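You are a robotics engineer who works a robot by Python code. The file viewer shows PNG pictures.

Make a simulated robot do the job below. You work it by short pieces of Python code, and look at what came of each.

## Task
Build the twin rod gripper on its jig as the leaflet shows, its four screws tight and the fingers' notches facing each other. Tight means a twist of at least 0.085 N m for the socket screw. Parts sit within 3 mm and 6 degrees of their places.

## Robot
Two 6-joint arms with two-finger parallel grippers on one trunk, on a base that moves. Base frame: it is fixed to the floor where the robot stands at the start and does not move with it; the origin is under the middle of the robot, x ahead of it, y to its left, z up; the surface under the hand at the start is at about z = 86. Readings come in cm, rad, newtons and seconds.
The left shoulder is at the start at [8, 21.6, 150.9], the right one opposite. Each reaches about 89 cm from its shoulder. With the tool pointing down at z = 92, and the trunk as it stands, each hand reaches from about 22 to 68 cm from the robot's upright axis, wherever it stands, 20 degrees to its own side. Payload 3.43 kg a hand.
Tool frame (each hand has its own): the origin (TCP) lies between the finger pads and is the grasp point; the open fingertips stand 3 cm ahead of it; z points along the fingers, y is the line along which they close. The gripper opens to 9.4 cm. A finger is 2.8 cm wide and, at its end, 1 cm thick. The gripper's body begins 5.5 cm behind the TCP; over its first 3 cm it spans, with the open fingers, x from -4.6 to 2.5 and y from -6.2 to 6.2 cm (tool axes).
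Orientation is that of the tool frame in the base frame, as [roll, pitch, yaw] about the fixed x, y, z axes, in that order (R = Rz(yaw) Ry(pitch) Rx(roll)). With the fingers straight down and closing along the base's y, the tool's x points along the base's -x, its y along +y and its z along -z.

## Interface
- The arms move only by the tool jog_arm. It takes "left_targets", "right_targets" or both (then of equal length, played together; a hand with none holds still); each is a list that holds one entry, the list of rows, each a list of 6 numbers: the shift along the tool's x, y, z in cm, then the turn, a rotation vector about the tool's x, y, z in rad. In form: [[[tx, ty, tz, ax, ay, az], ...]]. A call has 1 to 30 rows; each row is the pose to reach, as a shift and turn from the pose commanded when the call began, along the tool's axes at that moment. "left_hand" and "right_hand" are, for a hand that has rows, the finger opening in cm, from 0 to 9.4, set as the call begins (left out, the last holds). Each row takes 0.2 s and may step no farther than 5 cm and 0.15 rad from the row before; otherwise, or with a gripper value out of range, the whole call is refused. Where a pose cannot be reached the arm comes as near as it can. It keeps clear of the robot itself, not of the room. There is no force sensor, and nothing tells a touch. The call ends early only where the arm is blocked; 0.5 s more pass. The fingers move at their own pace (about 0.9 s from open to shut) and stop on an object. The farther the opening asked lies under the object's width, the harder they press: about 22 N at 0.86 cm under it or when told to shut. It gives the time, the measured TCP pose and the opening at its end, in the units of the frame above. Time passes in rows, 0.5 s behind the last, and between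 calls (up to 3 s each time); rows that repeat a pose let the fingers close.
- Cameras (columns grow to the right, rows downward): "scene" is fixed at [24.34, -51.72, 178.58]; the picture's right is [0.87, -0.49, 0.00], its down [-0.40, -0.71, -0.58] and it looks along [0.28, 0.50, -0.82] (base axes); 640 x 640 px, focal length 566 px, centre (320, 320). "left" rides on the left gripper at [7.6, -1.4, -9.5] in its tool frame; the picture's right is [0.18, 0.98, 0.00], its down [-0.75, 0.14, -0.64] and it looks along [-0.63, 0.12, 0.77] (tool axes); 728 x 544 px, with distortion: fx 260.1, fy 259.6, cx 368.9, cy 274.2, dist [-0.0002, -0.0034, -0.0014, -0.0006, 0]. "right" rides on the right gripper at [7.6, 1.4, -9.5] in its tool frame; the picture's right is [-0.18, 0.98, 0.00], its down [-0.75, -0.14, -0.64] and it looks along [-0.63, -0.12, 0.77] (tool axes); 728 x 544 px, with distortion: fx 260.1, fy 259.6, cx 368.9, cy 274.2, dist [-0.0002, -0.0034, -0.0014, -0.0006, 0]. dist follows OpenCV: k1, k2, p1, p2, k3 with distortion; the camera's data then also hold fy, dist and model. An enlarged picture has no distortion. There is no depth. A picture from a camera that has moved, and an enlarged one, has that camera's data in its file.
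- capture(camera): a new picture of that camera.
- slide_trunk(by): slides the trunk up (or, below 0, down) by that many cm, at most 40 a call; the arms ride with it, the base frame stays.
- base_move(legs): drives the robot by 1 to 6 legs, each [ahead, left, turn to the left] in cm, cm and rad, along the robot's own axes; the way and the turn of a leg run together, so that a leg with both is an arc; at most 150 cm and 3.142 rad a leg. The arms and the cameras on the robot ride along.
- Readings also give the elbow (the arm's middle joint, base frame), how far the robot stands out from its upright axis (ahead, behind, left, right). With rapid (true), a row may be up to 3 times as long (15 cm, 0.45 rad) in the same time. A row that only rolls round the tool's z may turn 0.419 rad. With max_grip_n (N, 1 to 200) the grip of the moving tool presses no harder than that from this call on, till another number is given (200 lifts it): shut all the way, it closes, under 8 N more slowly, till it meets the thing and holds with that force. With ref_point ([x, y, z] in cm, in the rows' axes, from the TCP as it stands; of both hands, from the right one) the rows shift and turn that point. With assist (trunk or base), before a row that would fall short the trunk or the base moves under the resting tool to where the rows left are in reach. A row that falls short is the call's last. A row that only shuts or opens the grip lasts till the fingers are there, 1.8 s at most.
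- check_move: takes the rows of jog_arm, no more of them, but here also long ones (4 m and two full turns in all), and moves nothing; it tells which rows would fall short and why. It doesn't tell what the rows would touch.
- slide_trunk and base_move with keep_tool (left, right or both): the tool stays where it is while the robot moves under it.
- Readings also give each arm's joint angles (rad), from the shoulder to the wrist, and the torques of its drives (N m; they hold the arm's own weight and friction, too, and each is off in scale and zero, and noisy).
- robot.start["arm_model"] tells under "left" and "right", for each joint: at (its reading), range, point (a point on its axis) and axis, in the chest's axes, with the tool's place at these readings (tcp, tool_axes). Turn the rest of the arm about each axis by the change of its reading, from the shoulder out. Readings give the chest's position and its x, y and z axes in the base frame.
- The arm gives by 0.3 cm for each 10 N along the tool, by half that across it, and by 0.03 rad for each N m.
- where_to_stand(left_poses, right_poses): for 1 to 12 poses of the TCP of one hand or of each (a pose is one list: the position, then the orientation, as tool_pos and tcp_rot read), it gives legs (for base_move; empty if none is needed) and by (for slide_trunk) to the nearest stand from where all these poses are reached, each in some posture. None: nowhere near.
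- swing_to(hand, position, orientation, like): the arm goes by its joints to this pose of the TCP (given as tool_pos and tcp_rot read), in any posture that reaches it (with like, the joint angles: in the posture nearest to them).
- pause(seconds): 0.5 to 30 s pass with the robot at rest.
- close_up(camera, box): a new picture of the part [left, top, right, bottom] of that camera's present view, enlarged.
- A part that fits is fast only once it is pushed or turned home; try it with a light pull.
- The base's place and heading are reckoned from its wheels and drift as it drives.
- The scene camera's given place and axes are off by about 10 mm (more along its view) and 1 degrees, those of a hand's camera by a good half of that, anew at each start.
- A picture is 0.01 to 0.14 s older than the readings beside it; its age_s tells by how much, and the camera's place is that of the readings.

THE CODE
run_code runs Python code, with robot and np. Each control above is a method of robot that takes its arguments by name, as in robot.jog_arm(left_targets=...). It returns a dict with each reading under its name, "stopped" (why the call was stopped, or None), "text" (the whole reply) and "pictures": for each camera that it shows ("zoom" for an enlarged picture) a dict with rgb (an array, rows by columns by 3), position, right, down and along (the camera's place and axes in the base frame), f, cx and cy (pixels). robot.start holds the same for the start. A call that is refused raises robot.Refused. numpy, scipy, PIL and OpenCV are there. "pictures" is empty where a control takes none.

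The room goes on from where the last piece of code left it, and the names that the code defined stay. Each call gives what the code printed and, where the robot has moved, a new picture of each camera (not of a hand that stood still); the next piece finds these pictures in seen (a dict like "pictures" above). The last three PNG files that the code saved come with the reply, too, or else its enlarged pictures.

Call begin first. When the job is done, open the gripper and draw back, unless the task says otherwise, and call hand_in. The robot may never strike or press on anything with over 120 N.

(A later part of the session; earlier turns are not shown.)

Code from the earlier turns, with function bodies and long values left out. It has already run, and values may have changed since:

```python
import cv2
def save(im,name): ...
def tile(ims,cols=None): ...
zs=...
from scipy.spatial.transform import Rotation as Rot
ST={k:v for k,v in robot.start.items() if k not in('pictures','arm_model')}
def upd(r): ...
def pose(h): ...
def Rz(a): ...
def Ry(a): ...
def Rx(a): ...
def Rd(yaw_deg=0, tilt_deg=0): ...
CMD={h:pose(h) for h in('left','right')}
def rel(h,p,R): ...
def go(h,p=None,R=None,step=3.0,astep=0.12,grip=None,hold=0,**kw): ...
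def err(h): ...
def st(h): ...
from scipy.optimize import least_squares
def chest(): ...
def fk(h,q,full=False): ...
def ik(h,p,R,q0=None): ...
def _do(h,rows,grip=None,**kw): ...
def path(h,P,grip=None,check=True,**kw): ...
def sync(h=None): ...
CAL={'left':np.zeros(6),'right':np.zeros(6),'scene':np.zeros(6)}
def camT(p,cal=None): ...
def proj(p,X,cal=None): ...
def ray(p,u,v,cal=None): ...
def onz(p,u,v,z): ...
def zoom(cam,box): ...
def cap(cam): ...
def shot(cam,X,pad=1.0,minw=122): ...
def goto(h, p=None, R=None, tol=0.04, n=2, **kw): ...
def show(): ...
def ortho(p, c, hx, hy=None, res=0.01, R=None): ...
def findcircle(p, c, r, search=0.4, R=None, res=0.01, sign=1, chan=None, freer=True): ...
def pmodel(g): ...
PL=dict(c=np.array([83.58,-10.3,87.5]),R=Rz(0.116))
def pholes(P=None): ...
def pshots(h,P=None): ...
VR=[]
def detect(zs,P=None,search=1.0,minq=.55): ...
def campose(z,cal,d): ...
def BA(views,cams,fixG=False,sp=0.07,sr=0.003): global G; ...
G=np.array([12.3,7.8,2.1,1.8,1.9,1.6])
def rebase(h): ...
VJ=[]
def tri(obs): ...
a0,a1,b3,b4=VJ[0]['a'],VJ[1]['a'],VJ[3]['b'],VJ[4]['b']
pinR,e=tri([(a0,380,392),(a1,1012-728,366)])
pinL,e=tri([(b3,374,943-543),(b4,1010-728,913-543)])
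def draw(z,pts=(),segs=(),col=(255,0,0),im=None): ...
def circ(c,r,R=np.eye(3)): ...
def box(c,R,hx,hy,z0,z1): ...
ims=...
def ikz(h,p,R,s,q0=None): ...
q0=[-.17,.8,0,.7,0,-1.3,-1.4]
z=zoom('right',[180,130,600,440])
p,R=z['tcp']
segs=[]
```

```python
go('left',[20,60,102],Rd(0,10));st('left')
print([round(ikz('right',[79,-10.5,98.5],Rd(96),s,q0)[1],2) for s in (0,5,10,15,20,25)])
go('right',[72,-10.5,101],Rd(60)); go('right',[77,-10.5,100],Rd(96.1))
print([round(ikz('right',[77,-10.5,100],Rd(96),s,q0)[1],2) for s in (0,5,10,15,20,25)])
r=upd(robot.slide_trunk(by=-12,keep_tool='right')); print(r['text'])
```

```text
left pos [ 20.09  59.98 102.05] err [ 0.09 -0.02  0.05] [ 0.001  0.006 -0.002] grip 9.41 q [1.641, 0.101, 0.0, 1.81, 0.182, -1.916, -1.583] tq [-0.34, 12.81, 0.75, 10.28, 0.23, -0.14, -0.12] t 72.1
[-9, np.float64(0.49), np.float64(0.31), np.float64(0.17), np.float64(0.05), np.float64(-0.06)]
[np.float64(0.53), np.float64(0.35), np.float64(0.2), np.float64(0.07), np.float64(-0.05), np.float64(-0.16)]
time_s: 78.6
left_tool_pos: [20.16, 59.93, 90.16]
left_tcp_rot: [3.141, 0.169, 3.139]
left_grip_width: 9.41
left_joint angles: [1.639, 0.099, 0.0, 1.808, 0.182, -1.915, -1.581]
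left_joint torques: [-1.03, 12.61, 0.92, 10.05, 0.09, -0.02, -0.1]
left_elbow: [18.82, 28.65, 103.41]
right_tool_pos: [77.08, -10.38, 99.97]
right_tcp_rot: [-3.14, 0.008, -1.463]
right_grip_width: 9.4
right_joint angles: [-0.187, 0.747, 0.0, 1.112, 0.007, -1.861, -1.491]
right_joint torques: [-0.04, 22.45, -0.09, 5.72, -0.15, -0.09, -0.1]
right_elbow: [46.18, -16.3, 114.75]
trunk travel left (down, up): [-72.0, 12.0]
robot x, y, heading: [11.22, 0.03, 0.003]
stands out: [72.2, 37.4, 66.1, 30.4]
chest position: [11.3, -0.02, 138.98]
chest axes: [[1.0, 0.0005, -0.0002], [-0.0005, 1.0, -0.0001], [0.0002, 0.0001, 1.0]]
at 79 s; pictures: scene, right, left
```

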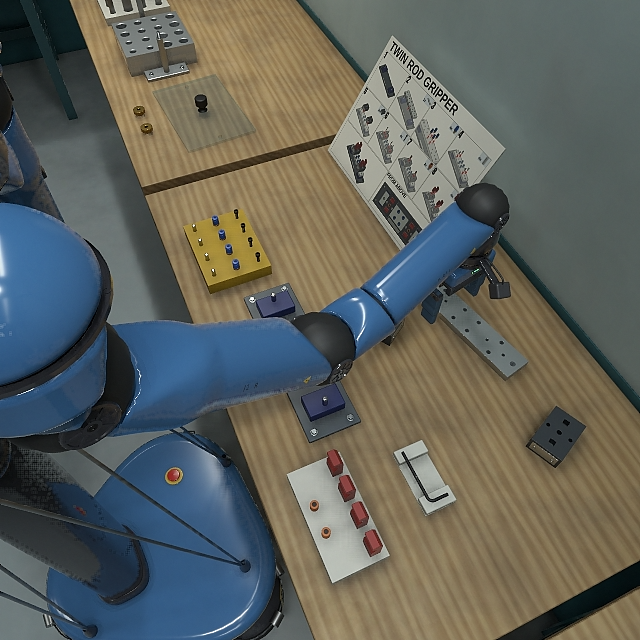

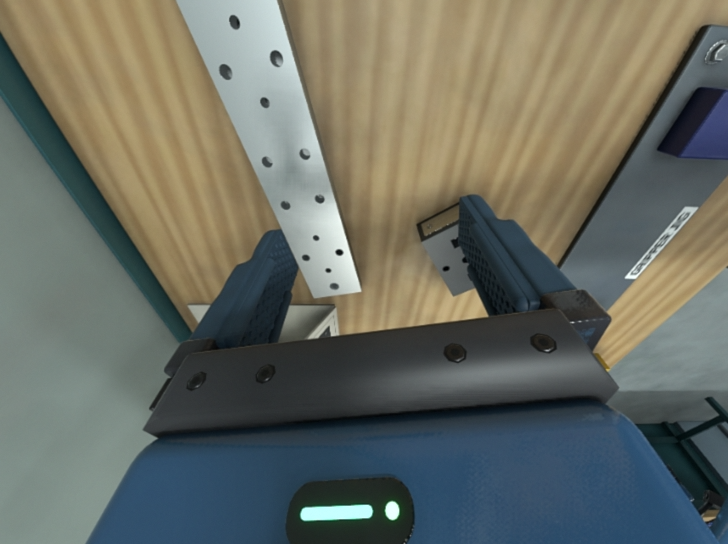

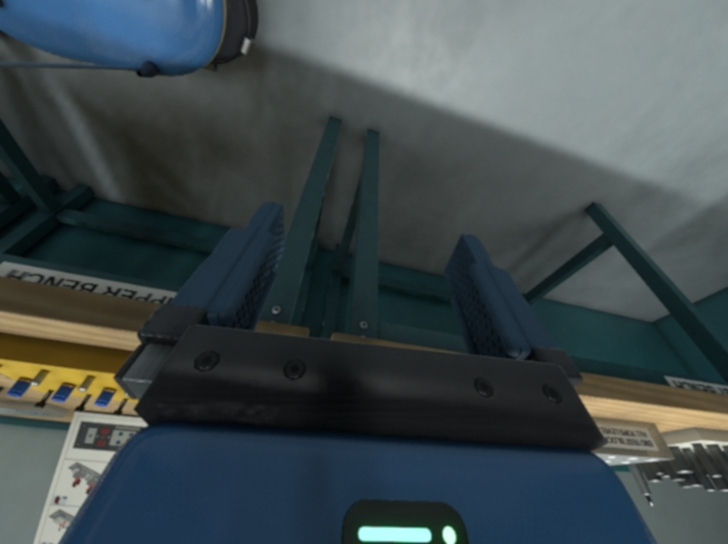

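```python
def slide(by,keep=None):
    r=upd(robot.slide_trunk(by=float(by),**({'keep_tool':keep} if keep else {})))
    for h in CMD:
        if keep not in(h,'both'): CMD[h]=(CMD[h][0]+[0,0,by],CMD[h][1])
    print('slide',r['stopped'],[x for x in r['text'].split('\n') if 'trunk' in x],pose('right')[0],pose('left')[0])
CMD['left']=(CMD['left'][0]+[0,0,-12],CMD['left'][1])
go('right',[82,-10.5,98],Rd(96.1))
slide(-6,'right')
go('right',[83.5,-10.5,96],Rd(96.1))
slide(-7,'right')
def fitplate(zs,ob,P,flat=False):
    z=zs[0]; o,Rc=camT(z); L,_=pmodel(G); idx=[i[0] for i in ob]; U=np.array([i[1] for i in ob])
    def f(x):
        R=Rot.from_rotvec(x[3:]).as_matrix()@P['R']; Y=(P['c']+x[:3]+L[idx]@R.T-o)@Rc
        return np.r_[(Y[:,:2]/Y[:,2:]-U).ravel()/0.0002,x[3:5]/(0.002 if flat else 0.05)]
    s=least_squares(f,np.zeros(6),loss='cauchy',f_scale=2,x_scale='jac')
    return dict(c=P['c']+s.x[:3],R=Rot.from_rotvec(s.x[3:]).as_matrix()@P['R'],rms=np.sqrt((s.fun**2).mean()),n=len(ob))
def locplate(h,P,search=.5,flat=False):
    zs=pshots(h,P); ob=detect(zs,P,search); Q=fitplate(zs,ob,P,flat); Q['zs']=zs; Q['ob']=ob
    print('plate',Q['c'],np.round(Rot.from_matrix(Q['R']).as_rotvec(),4),'n',Q['n'],'rms',round(Q['rms'],2))
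    return Q
def nudge(h,p,R=None,**kw):
    # p,R: wanted pose in the frame of the present reading
    pm,Rm=pose(h); pc,Rc=CMD[h]
    return go(h,pc+(np.asarray(p)-pm),None if R is None else R@Rm.T@Rc,**kw)
Q=locplate('right',PL);st('right')
```

```text
slide None ['trunk travel left (down, up): [-66.0, 18.0]'] [ 82.11 -10.3   97.92] [20.16 59.92 84.09]
slide None ['trunk travel left (down, up): [-59.0, 25.0]'] [ 83.64 -10.23  95.96] [20.18 59.88 77.11]
plate [ 83.643 -10.404  87.371] [-0.001  0.001  0.108] n 12 rms 0.44
right pos [ 83.64 -10.23  95.96] err [ 0.14  0.27 -0.04] [ 0.008 -0.001  0.001] grip 9.4 q [-0.171, 1.075, 0.0, 0.75, 0.007, -1.824, -1.506] tq [0.02, 26.21, 0.01, 5.44, -0.18, -0.08, -0.1] t 83.6
at 84 s; pictures: scene, right, left, 204_zoom.png, 206_zoom.png, 208_zoom.png
```

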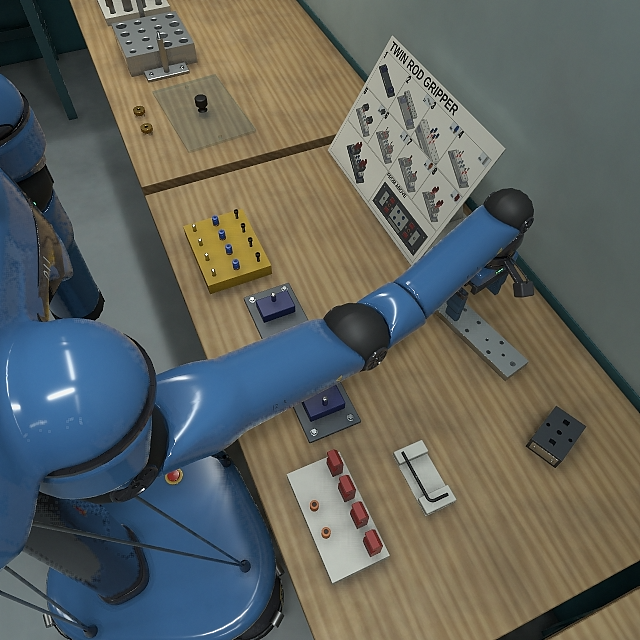

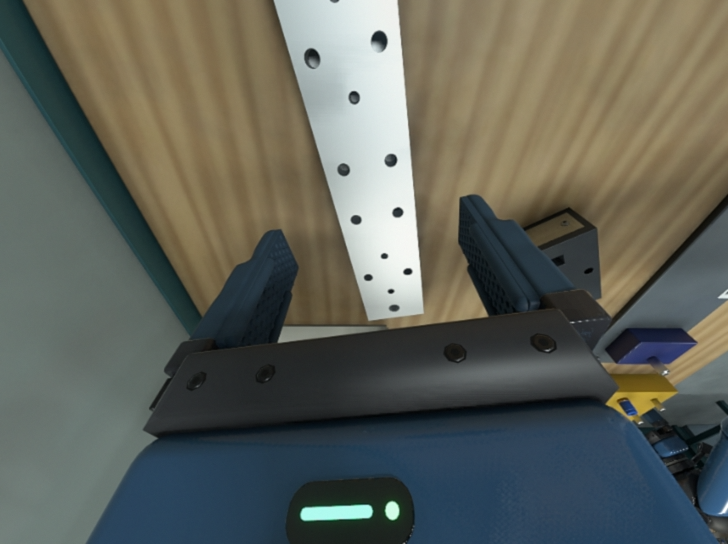

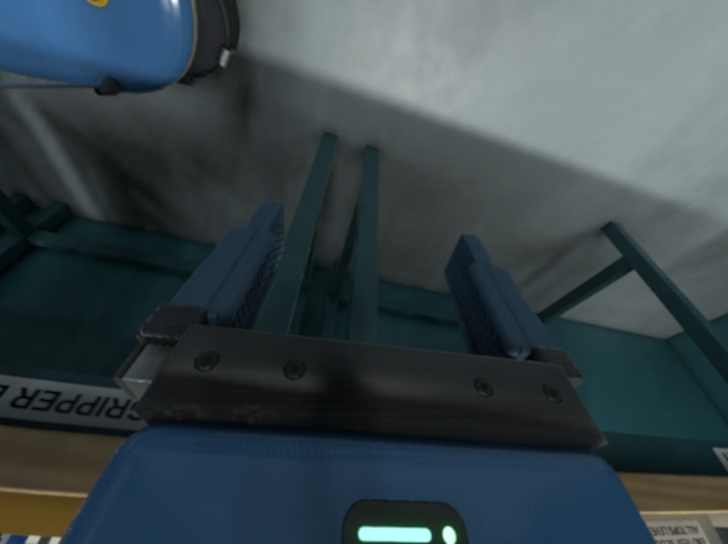

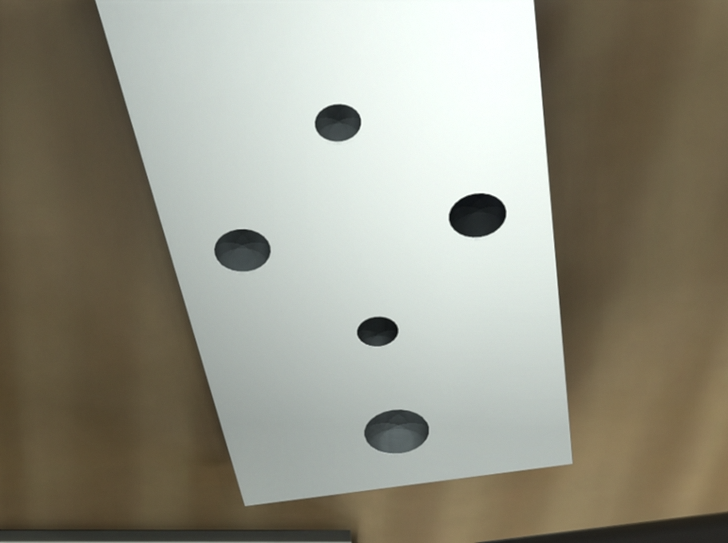

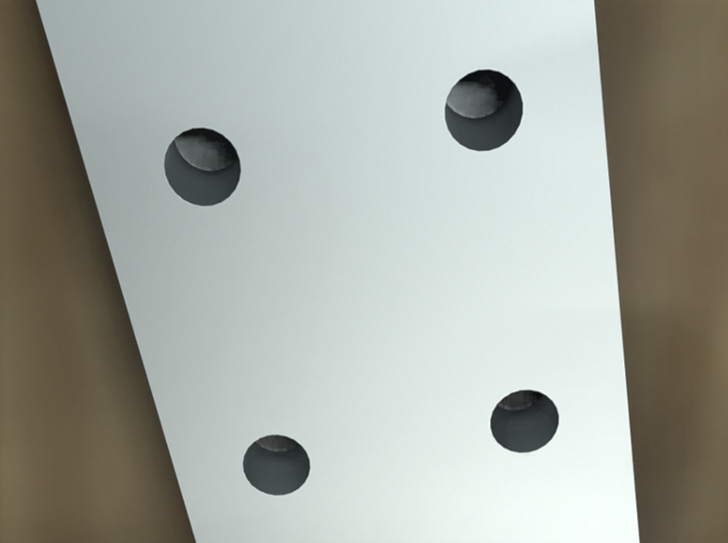

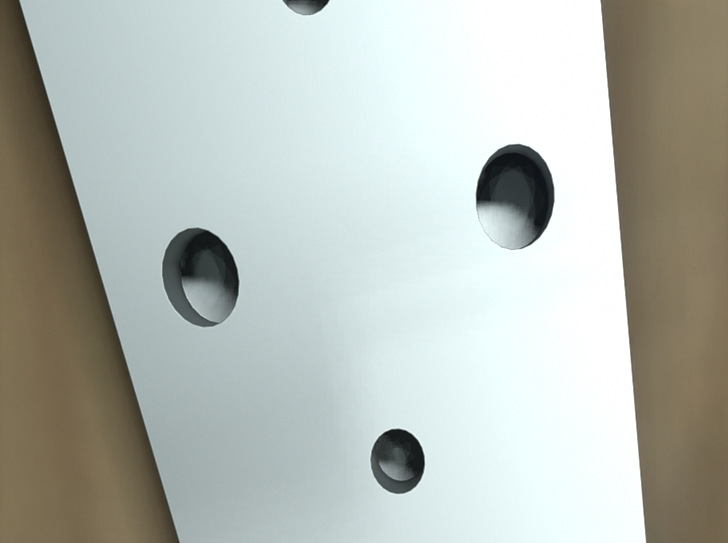

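```python
def tiny(): save(np.zeros((8,8,3),np.uint8),'t.png')
Rg=Q['R']@Rd(90)
nudge('right',Q['c']+[0,0,4],Rg,grip=8.0,hold=2)
Q=locplate('right',Q); st('right')
nudge('right',Q['c']+[0,0,1.72],Q['R']@Rd(90),step=1,hold=2); st('right')
Q=locplate('right',Q)
p,R=pose('right'); print('in tool',R.T@(Q['c']-p))
go('right',grip=0,hold=7); st('right')
go('right',CMD['right'][0]+[0,0,1.5],step=.5,hold=1); st('right')
go('right',CMD['right'][0]+[0,0,5],step=1.5,hold=2); st('right')
p,R=pose('right')
Q=locplate('right',dict(c=p+R@[0,0,1.72],R=R@Rd(90).T))
def inhand(h,Q):
    p,R=Q['zs'][0]['tcp']; return R.T@(Q['c']-p),R.T@Q['R']
IH=inhand('right',Q); print(IH[0],np.round(Rot.from_matrix(Rd(90)@IH[1]).as_rotvec(),4)); tiny()
```

```text
plate [ 83.587 -10.538  87.41 ] [ 0.    -0.001  0.107] n 10 rms 0.52
right pos [ 83.62 -10.35  91.42] err [0.117 0.324 0.009] [0.008 0.003 0.001] grip 8.0 q [-0.173, 1.054, 0.0, 0.648, 0.0, -1.707, -1.506] tq [0.31, 26.12, 0.05, 5.95, -0.19, -0.15, -0.14] t 84.5
right pos [ 83.46 -10.47  88.99] err [-0.01   0.392 -0.131] [-0.001  0.001  0.003] grip 8.0 q [-0.171, 1.044, 0.0, 0.595, -0.007, -1.639, -1.51] tq [-0.72, 25.84, -0.22, 5.24, 0.09, -0.16, -0.08] t 85.6
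plate [ 83.578 -10.483  87.367] [-0.002 -0.001  0.109] n 8 rms 0.49
in tool [ 0.011 -0.113  1.624]
right pos [ 83.44 -10.42  88.99] err [-0.03   0.442 -0.131] [0.007 0.004 0.004] grip 5.77 q [-0.169, 1.044, 0.0, 0.595, -0.002, -1.639, -1.511] tq [-0.55, 24.42, 0.13, 4.95, -0.04, -0.06, -0.07] t 88.0
right pos [ 83.48 -10.52  90.62] err [ 0.01   0.342 -0.001] [0.007 0.006 0.004] grip 5.77 q [-0.169, 1.037, 0.0, 0.663, -0.002, -1.698, -1.513] tq [-0.1, 31.28, -0.37, 7.43, -0.26, -0.1, -0.05] t 89.8
right pos [ 83.46 -10.62  95.56] err [-0.01   0.242 -0.061] [0.007 0.006 0.004] grip 5.77 q [-0.169, 1.056, 0.0, 0.777, -0.002, -1.833, -1.513] tq [0.06, 31.71, -0.31, 7.19, -0.19, -0.1, -0.11] t 91.2
plate [ 83.568 -10.609  94.042] [-0.001  0.003  0.11 ] n 8 rms 0.47
[ 0.001 -0.113  1.517] [-0.001  0.    -0.001]
at 91 s; pictures: scene, right, t.png
```

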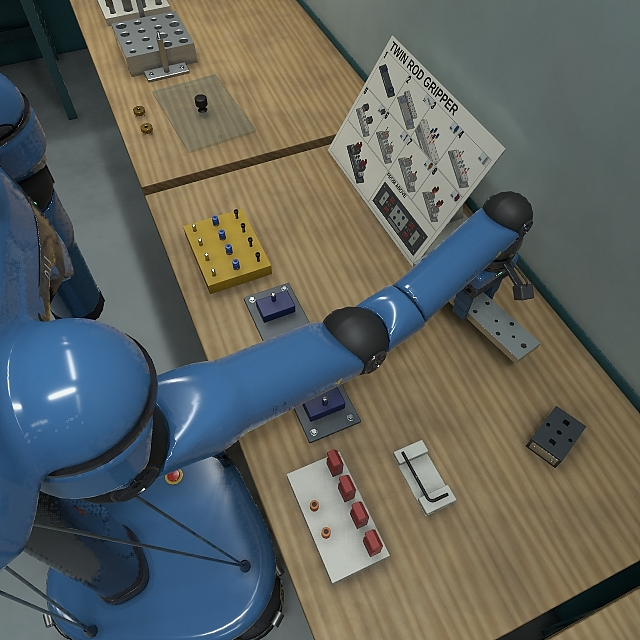

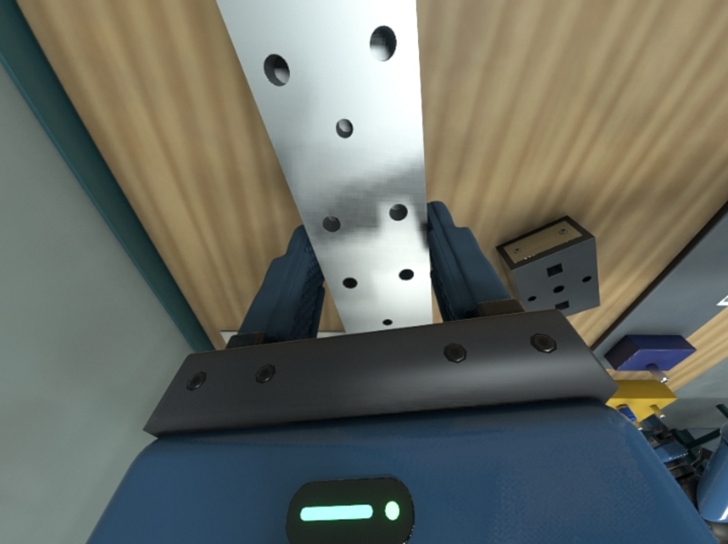

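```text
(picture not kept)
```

```python
EXTRA=[]
def held_constraint(z,Xw,sig=0.02):
    o,Rc=camT(z); Y=Rc.T@(Xw-o); p,R=z['tcp']
    def f(cal):
        if z['cam'] not in cal: return np.zeros(1)
        o,Rc=camT(z,cal[z['cam']]); return np.array([(R.T@(o+Rc@Y-p))[1]/sig])
    return f
EXTRA.append(held_constraint(Q['zs'][0],Q['c']))
import inspect
def BA(views,cams,plates,sp=0.055,sr=0.0015,ROBS=(False,True)):
    # plates: dict name->pose dict; each view has 'pl'
    nc=len(cams); names=list(plates); npl=len(names); L,_=pmodel(G)
    def un(x): return {c:x[6*i:6*i+6] for i,c in enumerate(cams)},dict(zip(names,x[6*nc:6*(nc+npl)].reshape(-1,6))),x[6*(nc+npl):].reshape(-1,6)
    def f(x):
        cal,pp,D=un(x); H={k:v[:3]+L@Rot.from_rotvec(v[3:]).as_matrix().T for k,v in pp.items()}; out=[]
        for v,d in zip(views,D):
            z=v['z'][0]; o,Rc=campose(z,cal[z['cam']],d)
            if v['ob']:
                Y=(H[v.get('pl','table')][[i[0] for i in v['ob']]]-o)@Rc
                e=(Y[:,:2]/Y[:,2:]-np.array([i[1] for i in v['ob']])).ravel()/0.0002
                out.append(np.sign(e)*np.sqrt(2*np.log1p(e*e/2)) if ROB else e)
        f.n=sum(map(len,out))
        out+=[(D/np.array([sp]*3+[sr]*3)).ravel()]+[cal[c]/np.array([.6]*3+[.012]*3) for c in cams]+[v[3:5]/0.01 for v in pp.values()]+[e(cal) for e in EXTRA]
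        return np.concatenate(out)
    x=np.concatenate([CAL[c] for c in cams]+[np.r_[plates[k]['c'],Rot.from_matrix(plates[k]['R']).as_rotvec()] for k in names]+[np.zeros(6*len(views))])
    for ROB in ROBS:
        s=least_squares(f,x,x_scale='jac',max_nfev=25); x=s.x
    cal,pp,D=un(x); CAL.update(cal)
    for k in names: plates[k]['c']=pp[k][:3]; plates[k]['R']=Rot.from_rotvec(pp[k][3:]).as_matrix()
    sd=np.sqrt(np.diag(np.linalg.inv(s.jac.T@s.jac)))
    print('rms',np.sqrt((s.fun[:f.n]**2).mean()),'n',f.n//2,'\ncal',cal,'sd',sd[:6*nc],'\nplates',{k:np.round(v,4).tolist() for k,v in pp.items()},'\nD sd',np.round(D.std(0),4))
    return D
D=BA(VR,['right'],{'table':PL})
Q2=fitplate(Q['zs'],Q['ob'],Q);Q2['zs']=Q['zs']; IH=inhand('right',Q2); print(IH[0])
pinR,e=tri([(a0,380,392),(a1,1012-728,366)]);print(pinR,e)
pinL,e=tri([(b3,374,943-543),(b4,1010-728,913-543)]);print(pinL,e,np.linalg.norm(pinL-pinR),np.arctan2(-(pinL-pinR)[0],(pinL-pinR)[1]))
go('right',[82,-11.5,96.5],step=1.5)
slide(12,'right')
go('right',[76,-11,98],step=2)
slide(13,'right')
go('right',[51.35,-0.7,98.5],Rd(90-6.15),step=2,astep=.05,hold=2);st('right');tiny()
```

```text
rms 0.31194698565900436 n 161 
cal {'right': array([-0.09 ,  0.111,  0.07 ,  0.006, -0.003,  0.008])} sd [0.027 0.056 0.05  0.001 0.001 0.001] 
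plates {'table': [83.5869, -10.4291, 87.4466, 0.0, 0.0003, 0.1051]} 
D sd [0.057 0.056 0.053 0.001 0.    0.001]
[ 0.002 -0.039  1.514]
[ 50.005 -12.837  90.653] [0.082, 0.082]
[52.644 11.585 90.72 ] [0.001, 0.001] 24.563557805881377 -0.10765261328317266
slide None ['trunk travel left (down, up): [-71.0, 13.0]'] [ 81.97 -11.31  96.4 ] [20.21 60.03 89.08]
slide None ['trunk travel left (down, up): [-84.0, 0.0]'] [ 75.94 -10.68  97.96] [ 20.31  59.94 101.96]
right pos [51.33 -0.62 98.5 ] err [-0.02  0.08  0.  ] [ 0.     0.002 -0.001] grip 5.77 q [-0.581, 0.079, 0.0, 1.74, 0.002, -1.819, -0.88] tq [0.3, 14.67, 0.18, 7.47, -0.12, -0.12, -0.13] t 101.9
at 102 s; pictures: scene, right, left, t.png
```

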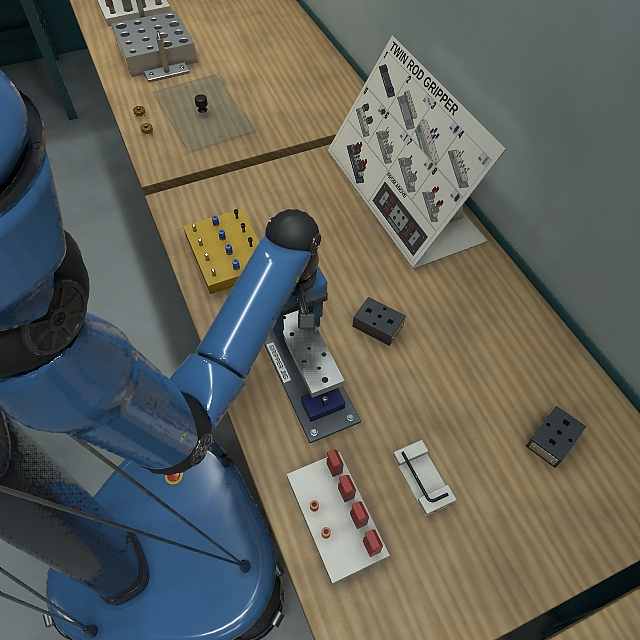

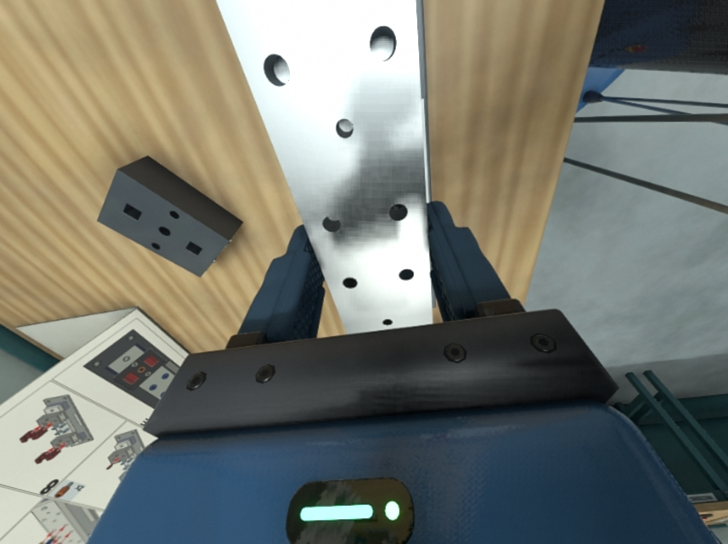

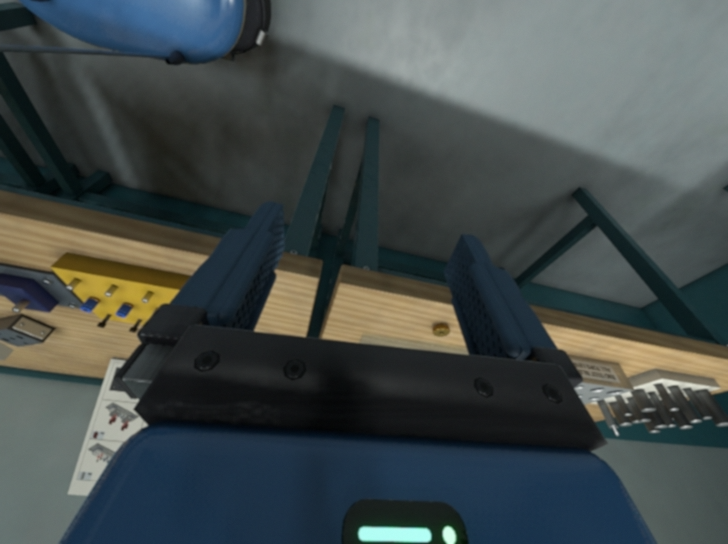

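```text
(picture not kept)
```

```python
JC=(pinR+pinL)/2; JR=Rz(-0.1075)
def tcp_for(c,R,IH):
    Rt=R@IH[1].T; return c-Rt@IH[0],Rt
pt,Rt=tcp_for(np.r_[JC[:2],92.7],JR,IH); print(pt)
go('right',pt,Rt,step=1.5,hold=3); st('right')
go('left',[40,38,101],Rd(-40,10)); go('left',[52,24,98],Rd(-80,20),hold=2); st('left')
zs=shot('scene',[48.2,-12.5,91],3,106); zl=shot('left',pinL+[0,0,.5],3)
save(tile([zs['rgb'],zl['rgb']]),'a.png')
```

```text
[51.287 -0.622 94.214]
right pos [51.15 -0.55 94.25] err [-0.137  0.072  0.036] [ 0.003 -0.     0.003] grip 5.77 q [-0.579, 0.066, 0.0, 1.616, 0.005, -1.681, -0.89] tq [-0.13, 13.69, 0.12, 7.55, -0.11, -0.19, -0.1] t 103.1
STOPPED None ["left hand out of reach, approached as far as the arm can: row 8 (row 8: the arm would meet the robot's body; short by 1.5 cm and 0.035 rad)"]
Traceback (most recent call last):
  File "code21", line 7, in <module>
    go('left',[40,38,101],Rd(-40,10)); go('left',[52,24,98],Rd(-80,20),hold=2); st('left')
    ~~^^^^^^^^^^^^^^^^^^^^^^^^^^^^^^^
  File "code5", line 23, in go
    return path(h,P,grip,**kw)
  File "code6", line 42, in path
    r=_do(h,[rel(h,a,b) for a,b in P[i:i+30]],grip if i==0 else None,**kw)
  File "code6", line 32, in _do
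    raise RuntimeError('move ended early')
RuntimeError: move ended early
at 106 s; pictures: scene, right, left
```

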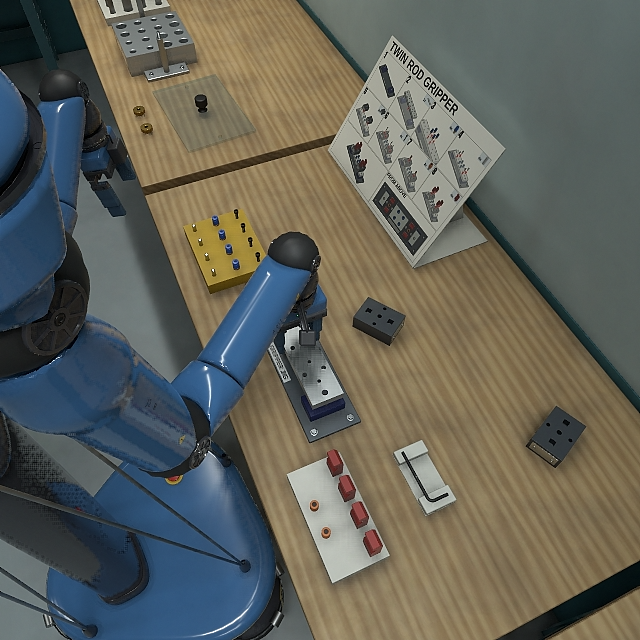

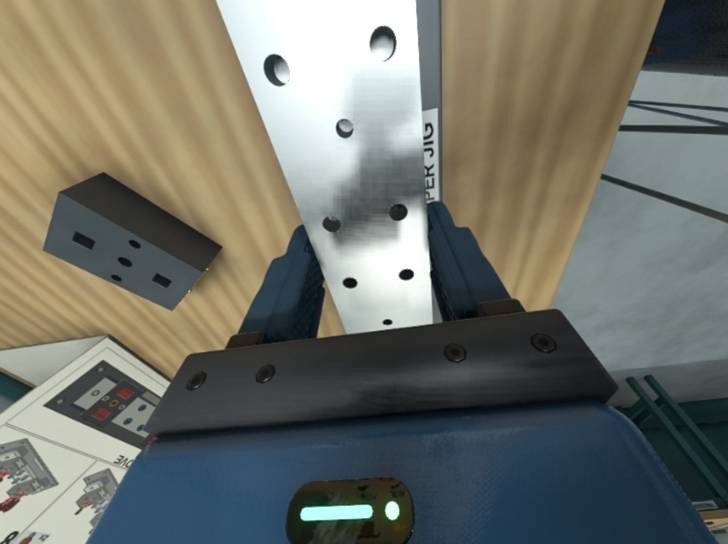

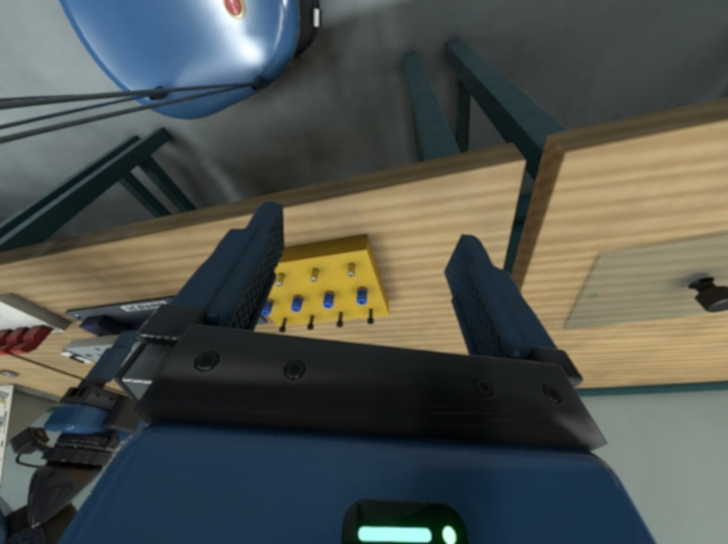

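```python
st('left')
go('left',[45,50,102],Rd(-30,10)); go('left',[53,36,101],Rd(-60,15)); go('left',[53.5,23,97],Rd(-95,30),hold=2); st('left')
zs=shot('scene',[48.2,-12.5,91],3,106); zl=shot('left',pinL+[0,0,.5],3)
save(tile([zs['rgb'],zl['rgb']]),'a.png')
```

```text
left pos [ 35.12  43.4  101.24] err [0. 0. 0.] [0. 0. 0.] grip 9.41 q [1.072, -0.222, 0.0, 2.126, 0.18, -1.902, -1.536] tq [-0.47, 5.35, 0.77, 10.82, 0.15, -0.13, -0.12] t 105.8
left pos [53.54 22.95 97.04] err [ 0.04 -0.05  0.04] [-0.003 -0.005  0.   ] grip 9.41 q [0.318, 0.033, 0.0, 1.658, 0.504, -1.873, -1.869] tq [-0.62, 10.27, 0.79, 10.78, 0.55, -0.16, -0.06] t 110.8
at 111 s; pictures: scene, left, a.png
```

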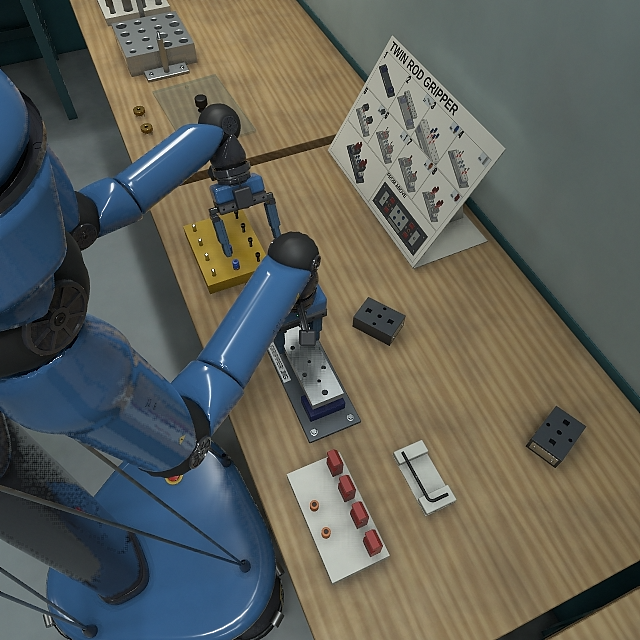

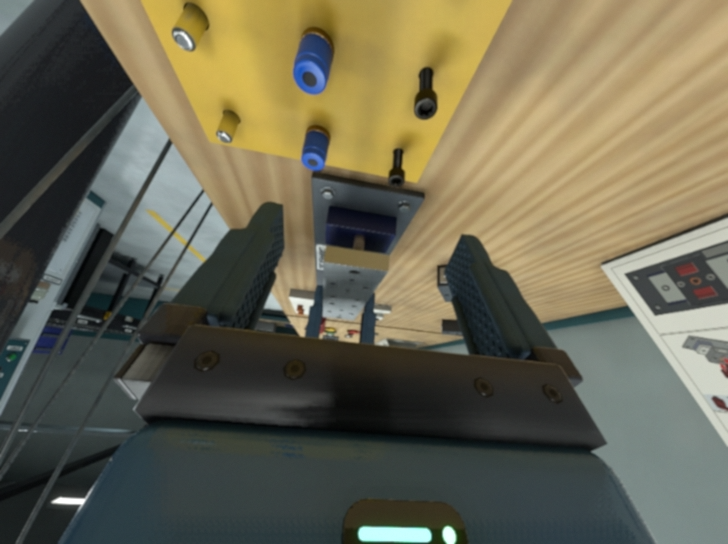

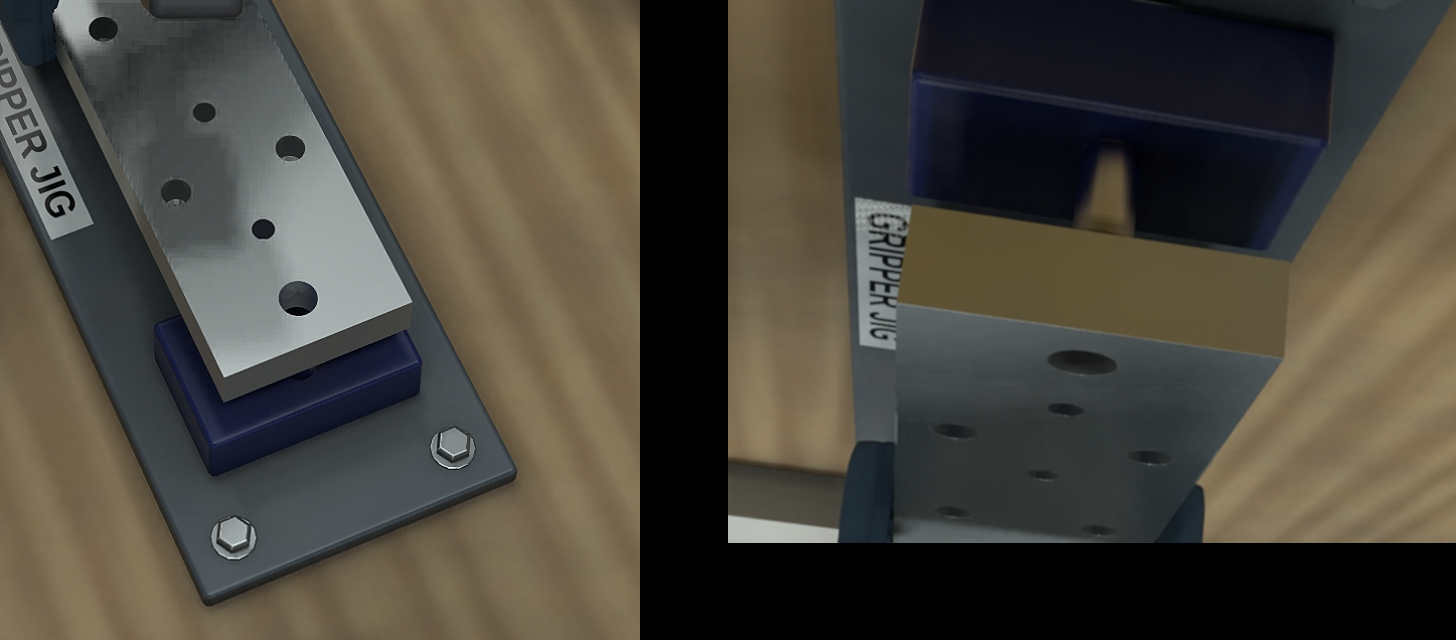

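```python
def heldplate():
    p,R=pose('right'); Q=locplate('right',dict(c=p+R@IH[0],R=R@IH[1])); a,b=inhand('right',Q)
    print('  slip',a-IH[0],np.round(Rot.from_matrix(b@IH[1].T).as_rotvec(),4),'tq',ST['right_joint torques']); return Q
go('right',CMD['right'][0]+[0.1,0,-0.3],hold=1); heldplate()
for i in range(3):
    go('right',CMD['right'][0]+[0,0,-0.35],step=.2,hold=1); heldplate()
zs=shot('scene',[48.2,-12.5,91],3,106); zl=shot('left',pinL+[0,0,.5],3)
save(tile([zs['rgb'],zl['rgb']]),'a.png')
```

```text
plate [51.261 -0.392 92.503] [ 0.001  0.002 -0.107] n 8 rms 0.39
  slip [-0.077  0.06   0.063] [ 0.001 -0.002  0.002] tq [-0.43, 14.57, -0.08, 7.46, 0.18, 0.24, -0.05]
plate [51.427 -0.405 92.346] [ 0.002 -0.002 -0.106] n 8 rms 0.47
  slip [-0.105 -0.087  0.18 ] [0.001 0.001 0.002] tq [-0.92, 11.99, -0.05, 6.31, 1.14, 0.52, -0.12]
plate [51.352 -0.517 92.287] [ 0.002 -0.004 -0.106] n 8 rms 0.55
  slip [-0.162  0.135 -0.001] [ 0.003 -0.     0.002] tq [-2.71, 10.93, 0.04, 4.13, 2.12, 1.14, 0.0]
plate [51.321 -0.665 91.252] [-0.006  0.004 -0.111] n 8 rms 22.64
  slip [0.003 0.009 0.054] [-0. -0.  0.] tq [-2.22, 16.78, 0.08, 8.64, 1.79, 0.82, -0.2]
at 114 s; pictures: scene, right, a.png
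```

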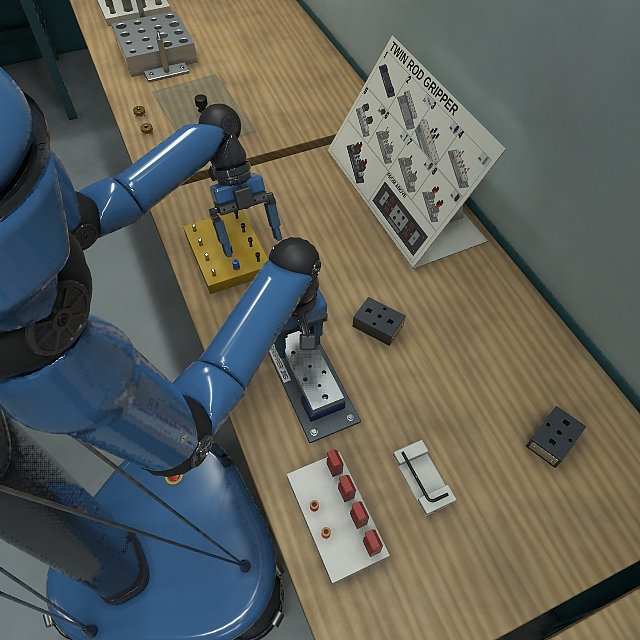

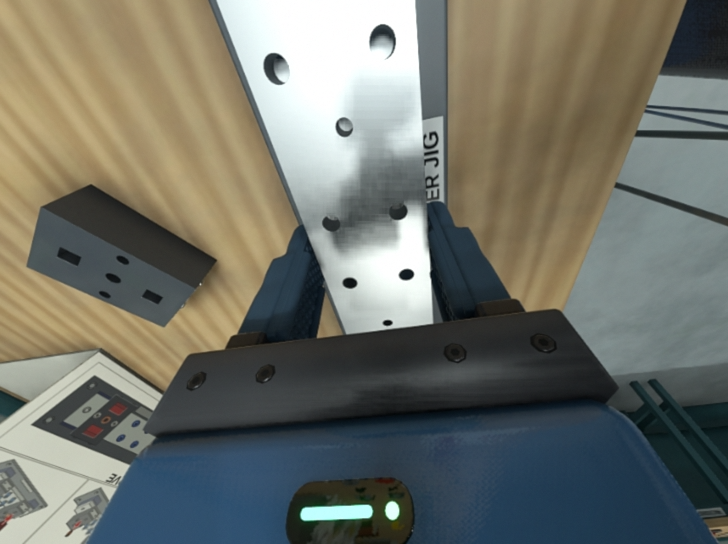

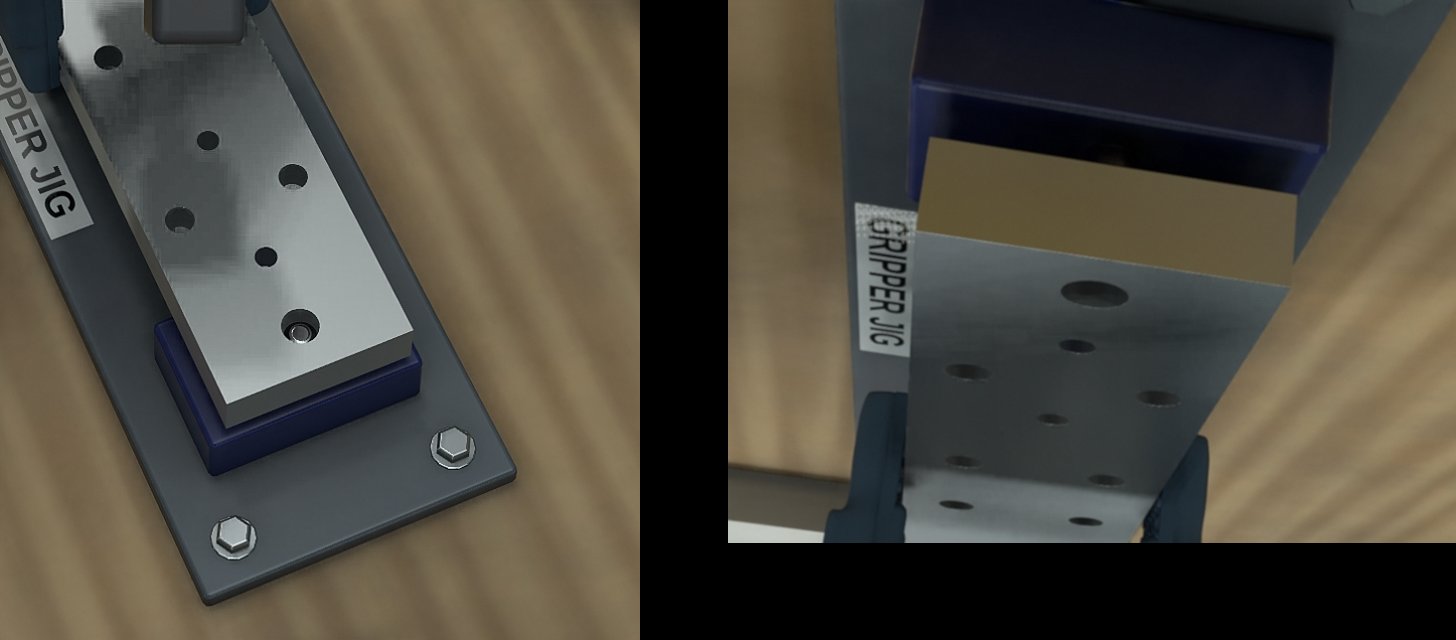

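```python
MNT={}
for h in('left','right'):
    s=robot.start; p=np.array(s[h+'_tool_pos']); R=Rot.from_euler('xyz',s[h+'_tcp_rot']).as_matrix(); z=s['pictures'][h]
    print(h,R.T@(z['position']-p),R.T@z['right'],R.T@z['down'],R.T@z['along'])
acc=[]
for v in VR:
    for z in v['z']:
        p,R=z['tcp']; acc.append(np.r_[R.T@(z['position']-p),R.T@z['right'],R.T@z['down'],R.T@z['along']])
acc=np.array(acc); m=np.median(acc,0); print(np.round(m,4),acc.std(0))
def orth(M): U,_,Vt=np.linalg.svd(M); return U@Vt
MNT['right']=(m[:3],orth(m[3:].reshape(3,3).T))
F=np.diag([1,-1,1.]); MNT['left']=(F@MNT['right'][0],F@MNT['right'][1]@np.diag([-1,1,1.])); print(MNT['left'])
def _fix(z,cam):
    z=dict(z); z['cam']=cam
    if cam!='scene':
        p,R=pose(cam); z['tcp']=(p,R); z['grip']=ST[cam+'_grip_width']; z['raw']=(z['position'],z['right'],z['down'],z['along'])
        z['position']=p+R@MNT[cam][0]; z['right'],z['down'],z['along']=(R@MNT[cam][1]).T
    return z
def zoom(cam,box): return _fix(robot.close_up(camera=cam,box=[float(b) for b in box])['pictures']['zoom'],cam)
def cap(cam): return _fix(robot.capture(camera=cam)['pictures'][cam],cam)
go('right',CMD['right'][0]+[0,-0.15,-0.3],step=.2,hold=2); heldplate()
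go('right',CMD['right'][0]+[0,0,-0.4],step=.2,hold=2); heldplate()
go('right',CMD['right'][0]+[0,0,-0.4],step=.2,hold=2); heldplate();st('right')
zs=shot('scene',[48.2,-12.5,91],3,106); zl=shot('left',pinL+[0,0,-.5],3)
save(tile([zs['rgb'],zl['rgb']]),'a.png')
```

```text
left [ 7.609 -1.439 -9.541] [0.185 0.983 0.001] [-0.754  0.142 -0.641] [-0.63   0.118  0.767]
right [ 7.582  1.534 -9.511] [-0.183  0.983  0.001] [-0.754 -0.14  -0.642] [-0.631 -0.118  0.767]
[ 7.586  1.525 -9.464 -0.184  0.983 -0.001 -0.753 -0.142 -0.642 -0.631 -0.118  0.767] [0.081 0.073 0.072 0.001 0.    0.001 0.001 0.001 0.001 0.001 0.001 0.001]
(array([ 7.586, -1.525, -9.464]), array([[ 0.184, -0.753, -0.631],
       [ 0.983,  0.142,  0.118],
       [ 0.001, -0.642,  0.767]]))
plate [51.156 -0.634 91.161] [ 0.01  -0.001 -0.108] n 8 rms 0.66
  slip [-0.008  0.164  0.044] [ 0.    -0.013  0.   ] tq [-0.92, 15.33, 0.12, 7.72, 0.74, 0.33, -0.26]
plate [51.105 -0.623 90.722] [ 0.01  -0.001 -0.108] n 8 rms 0.61
  slip [-0.008  0.164  0.044] [ 0.    -0.012  0.   ] tq [-0.99, 14.86, 0.17, 8.06, 0.75, 0.3, -0.16]
plate [51.105 -0.623 90.411] [ 0.001 -0.001 -0.11 ] n 8 rms 0.6
  slip [-0.011  0.164  0.045] [ 0.001 -0.006  0.   ] tq [-0.9, 13.4, 0.08, 7.35, 1.02, 0.4, -0.18]
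right pos [51.23 -0.64 91.97] err [-0.157  0.132  0.206] [-0.005  0.001 -0.002] grip 5.77 q [-0.581, 0.073, 0.0, 1.538, -0.003, -1.614, -0.883] tq [-0.9, 13.4, 0.08, 7.35, 1.02, 0.4, -0.18] t 116.9
at 117 s; pictures: scene, right, a.png
```

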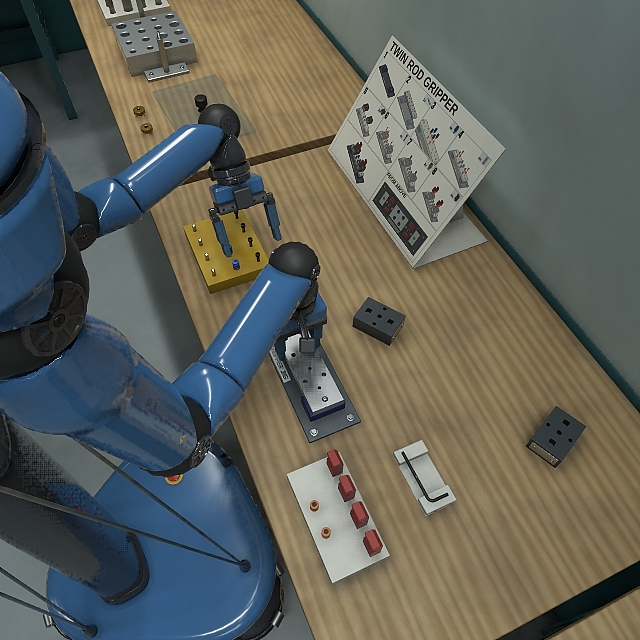

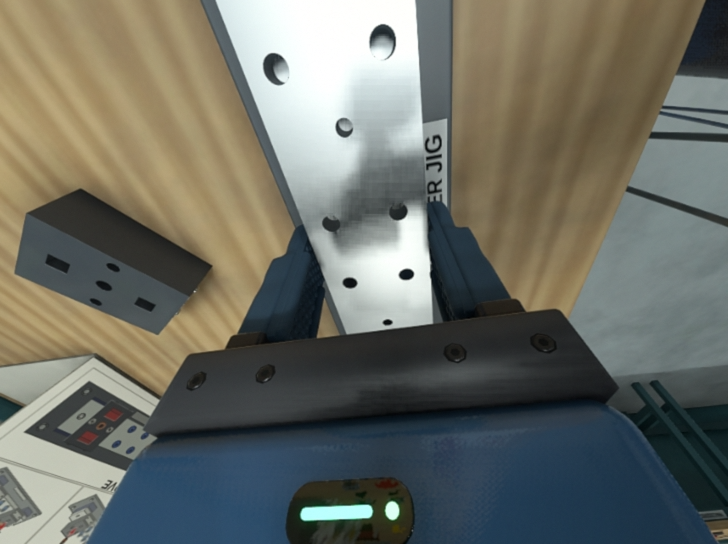

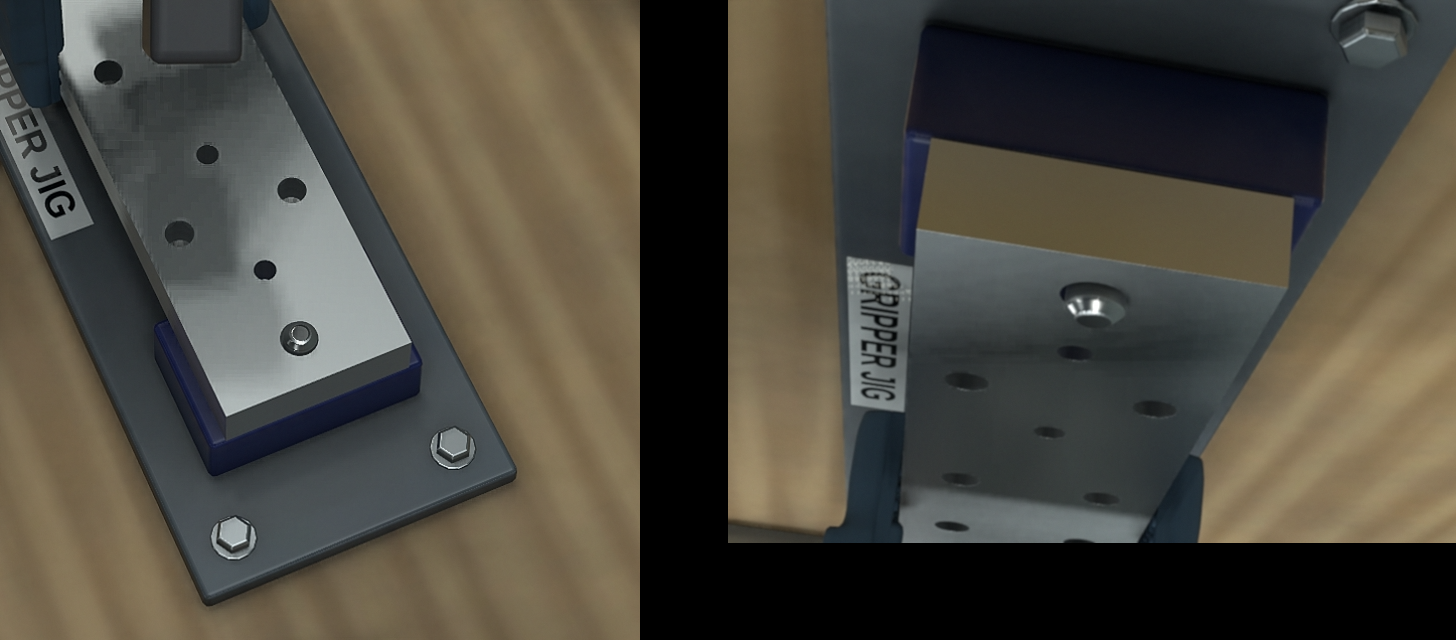

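```python
for i in range(2):
    go('right',CMD['right'][0]+[0,0,-0.25],step=.2,hold=2); Q=heldplate(); 
    print(findcircle(shot('left',pinL+[0,0,-.5],3),pinL+[0,0,-.3],.54,.8,sign=0))
HELD=Q
go('right',grip=7.5,hold=4); Q=locplate('right',Q); st('right')
go('right',CMD['right'][0]+[0,0,8],hold=2); PJ=locplate('right',Q)
zs=shot('scene',[48.2,-12.5,91],3,106); zl=shot('left',pinL+[0,0,-.5],3)
save(tile([zs['rgb'],zl['rgb']]),'a.png')
```

```text
plate [51.105 -0.623 90.412] [ 0.    -0.001 -0.11 ] n 8 rms 0.62
  slip [-0.012  0.164  0.044] [ 0.001 -0.005  0.   ] tq [-0.78, 11.76, -0.26, 5.6, 1.42, 0.73, -0.28]
{'C': array([52.707, 10.793, 90.42 ]), 'r': np.float64(0.5590374121086312), 'q': np.float64(0.26251852149028104), 'inl': np.float64(0.5555555555555556), 'uv': array([365.787, 296.399])}
plate [51.106 -0.619 90.411] [ 0.002 -0.001 -0.11 ] n 8 rms 0.57
  slip [-0.013  0.164  0.045] [ 0.001 -0.005  0.   ] tq [-1.22, 10.39, -0.14, 4.69, 1.22, 0.91, -0.21]
{'C': array([52.706, 10.746, 90.42 ]), 'r': np.float64(0.5619732002054011), 'q': np.float64(0.24390391667410355), 'inl': np.float64(0.5694444444444444), 'uv': array([365.296, 297.631])}
plate [51.075 -0.657 90.509] [ 0.003 -0.    -0.108] n 7 rms 0.58
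right pos [51.25 -0.58 91.31] err [-0.137  0.192  0.046] [ 0.006 -0.003 -0.   ] grip 7.49 q [-0.578, 0.072, 0.0, 1.513, 0.003, -1.581, -0.887] tq [0.47, 11.48, 0.13, 5.43, -0.11, -0.14, -0.11] t 120.9
plate [51.181 -0.653 90.424] [ 0.002  0.    -0.108] n 11 rms 0.39
at 122 s; pictures: scene, right, a.png
```

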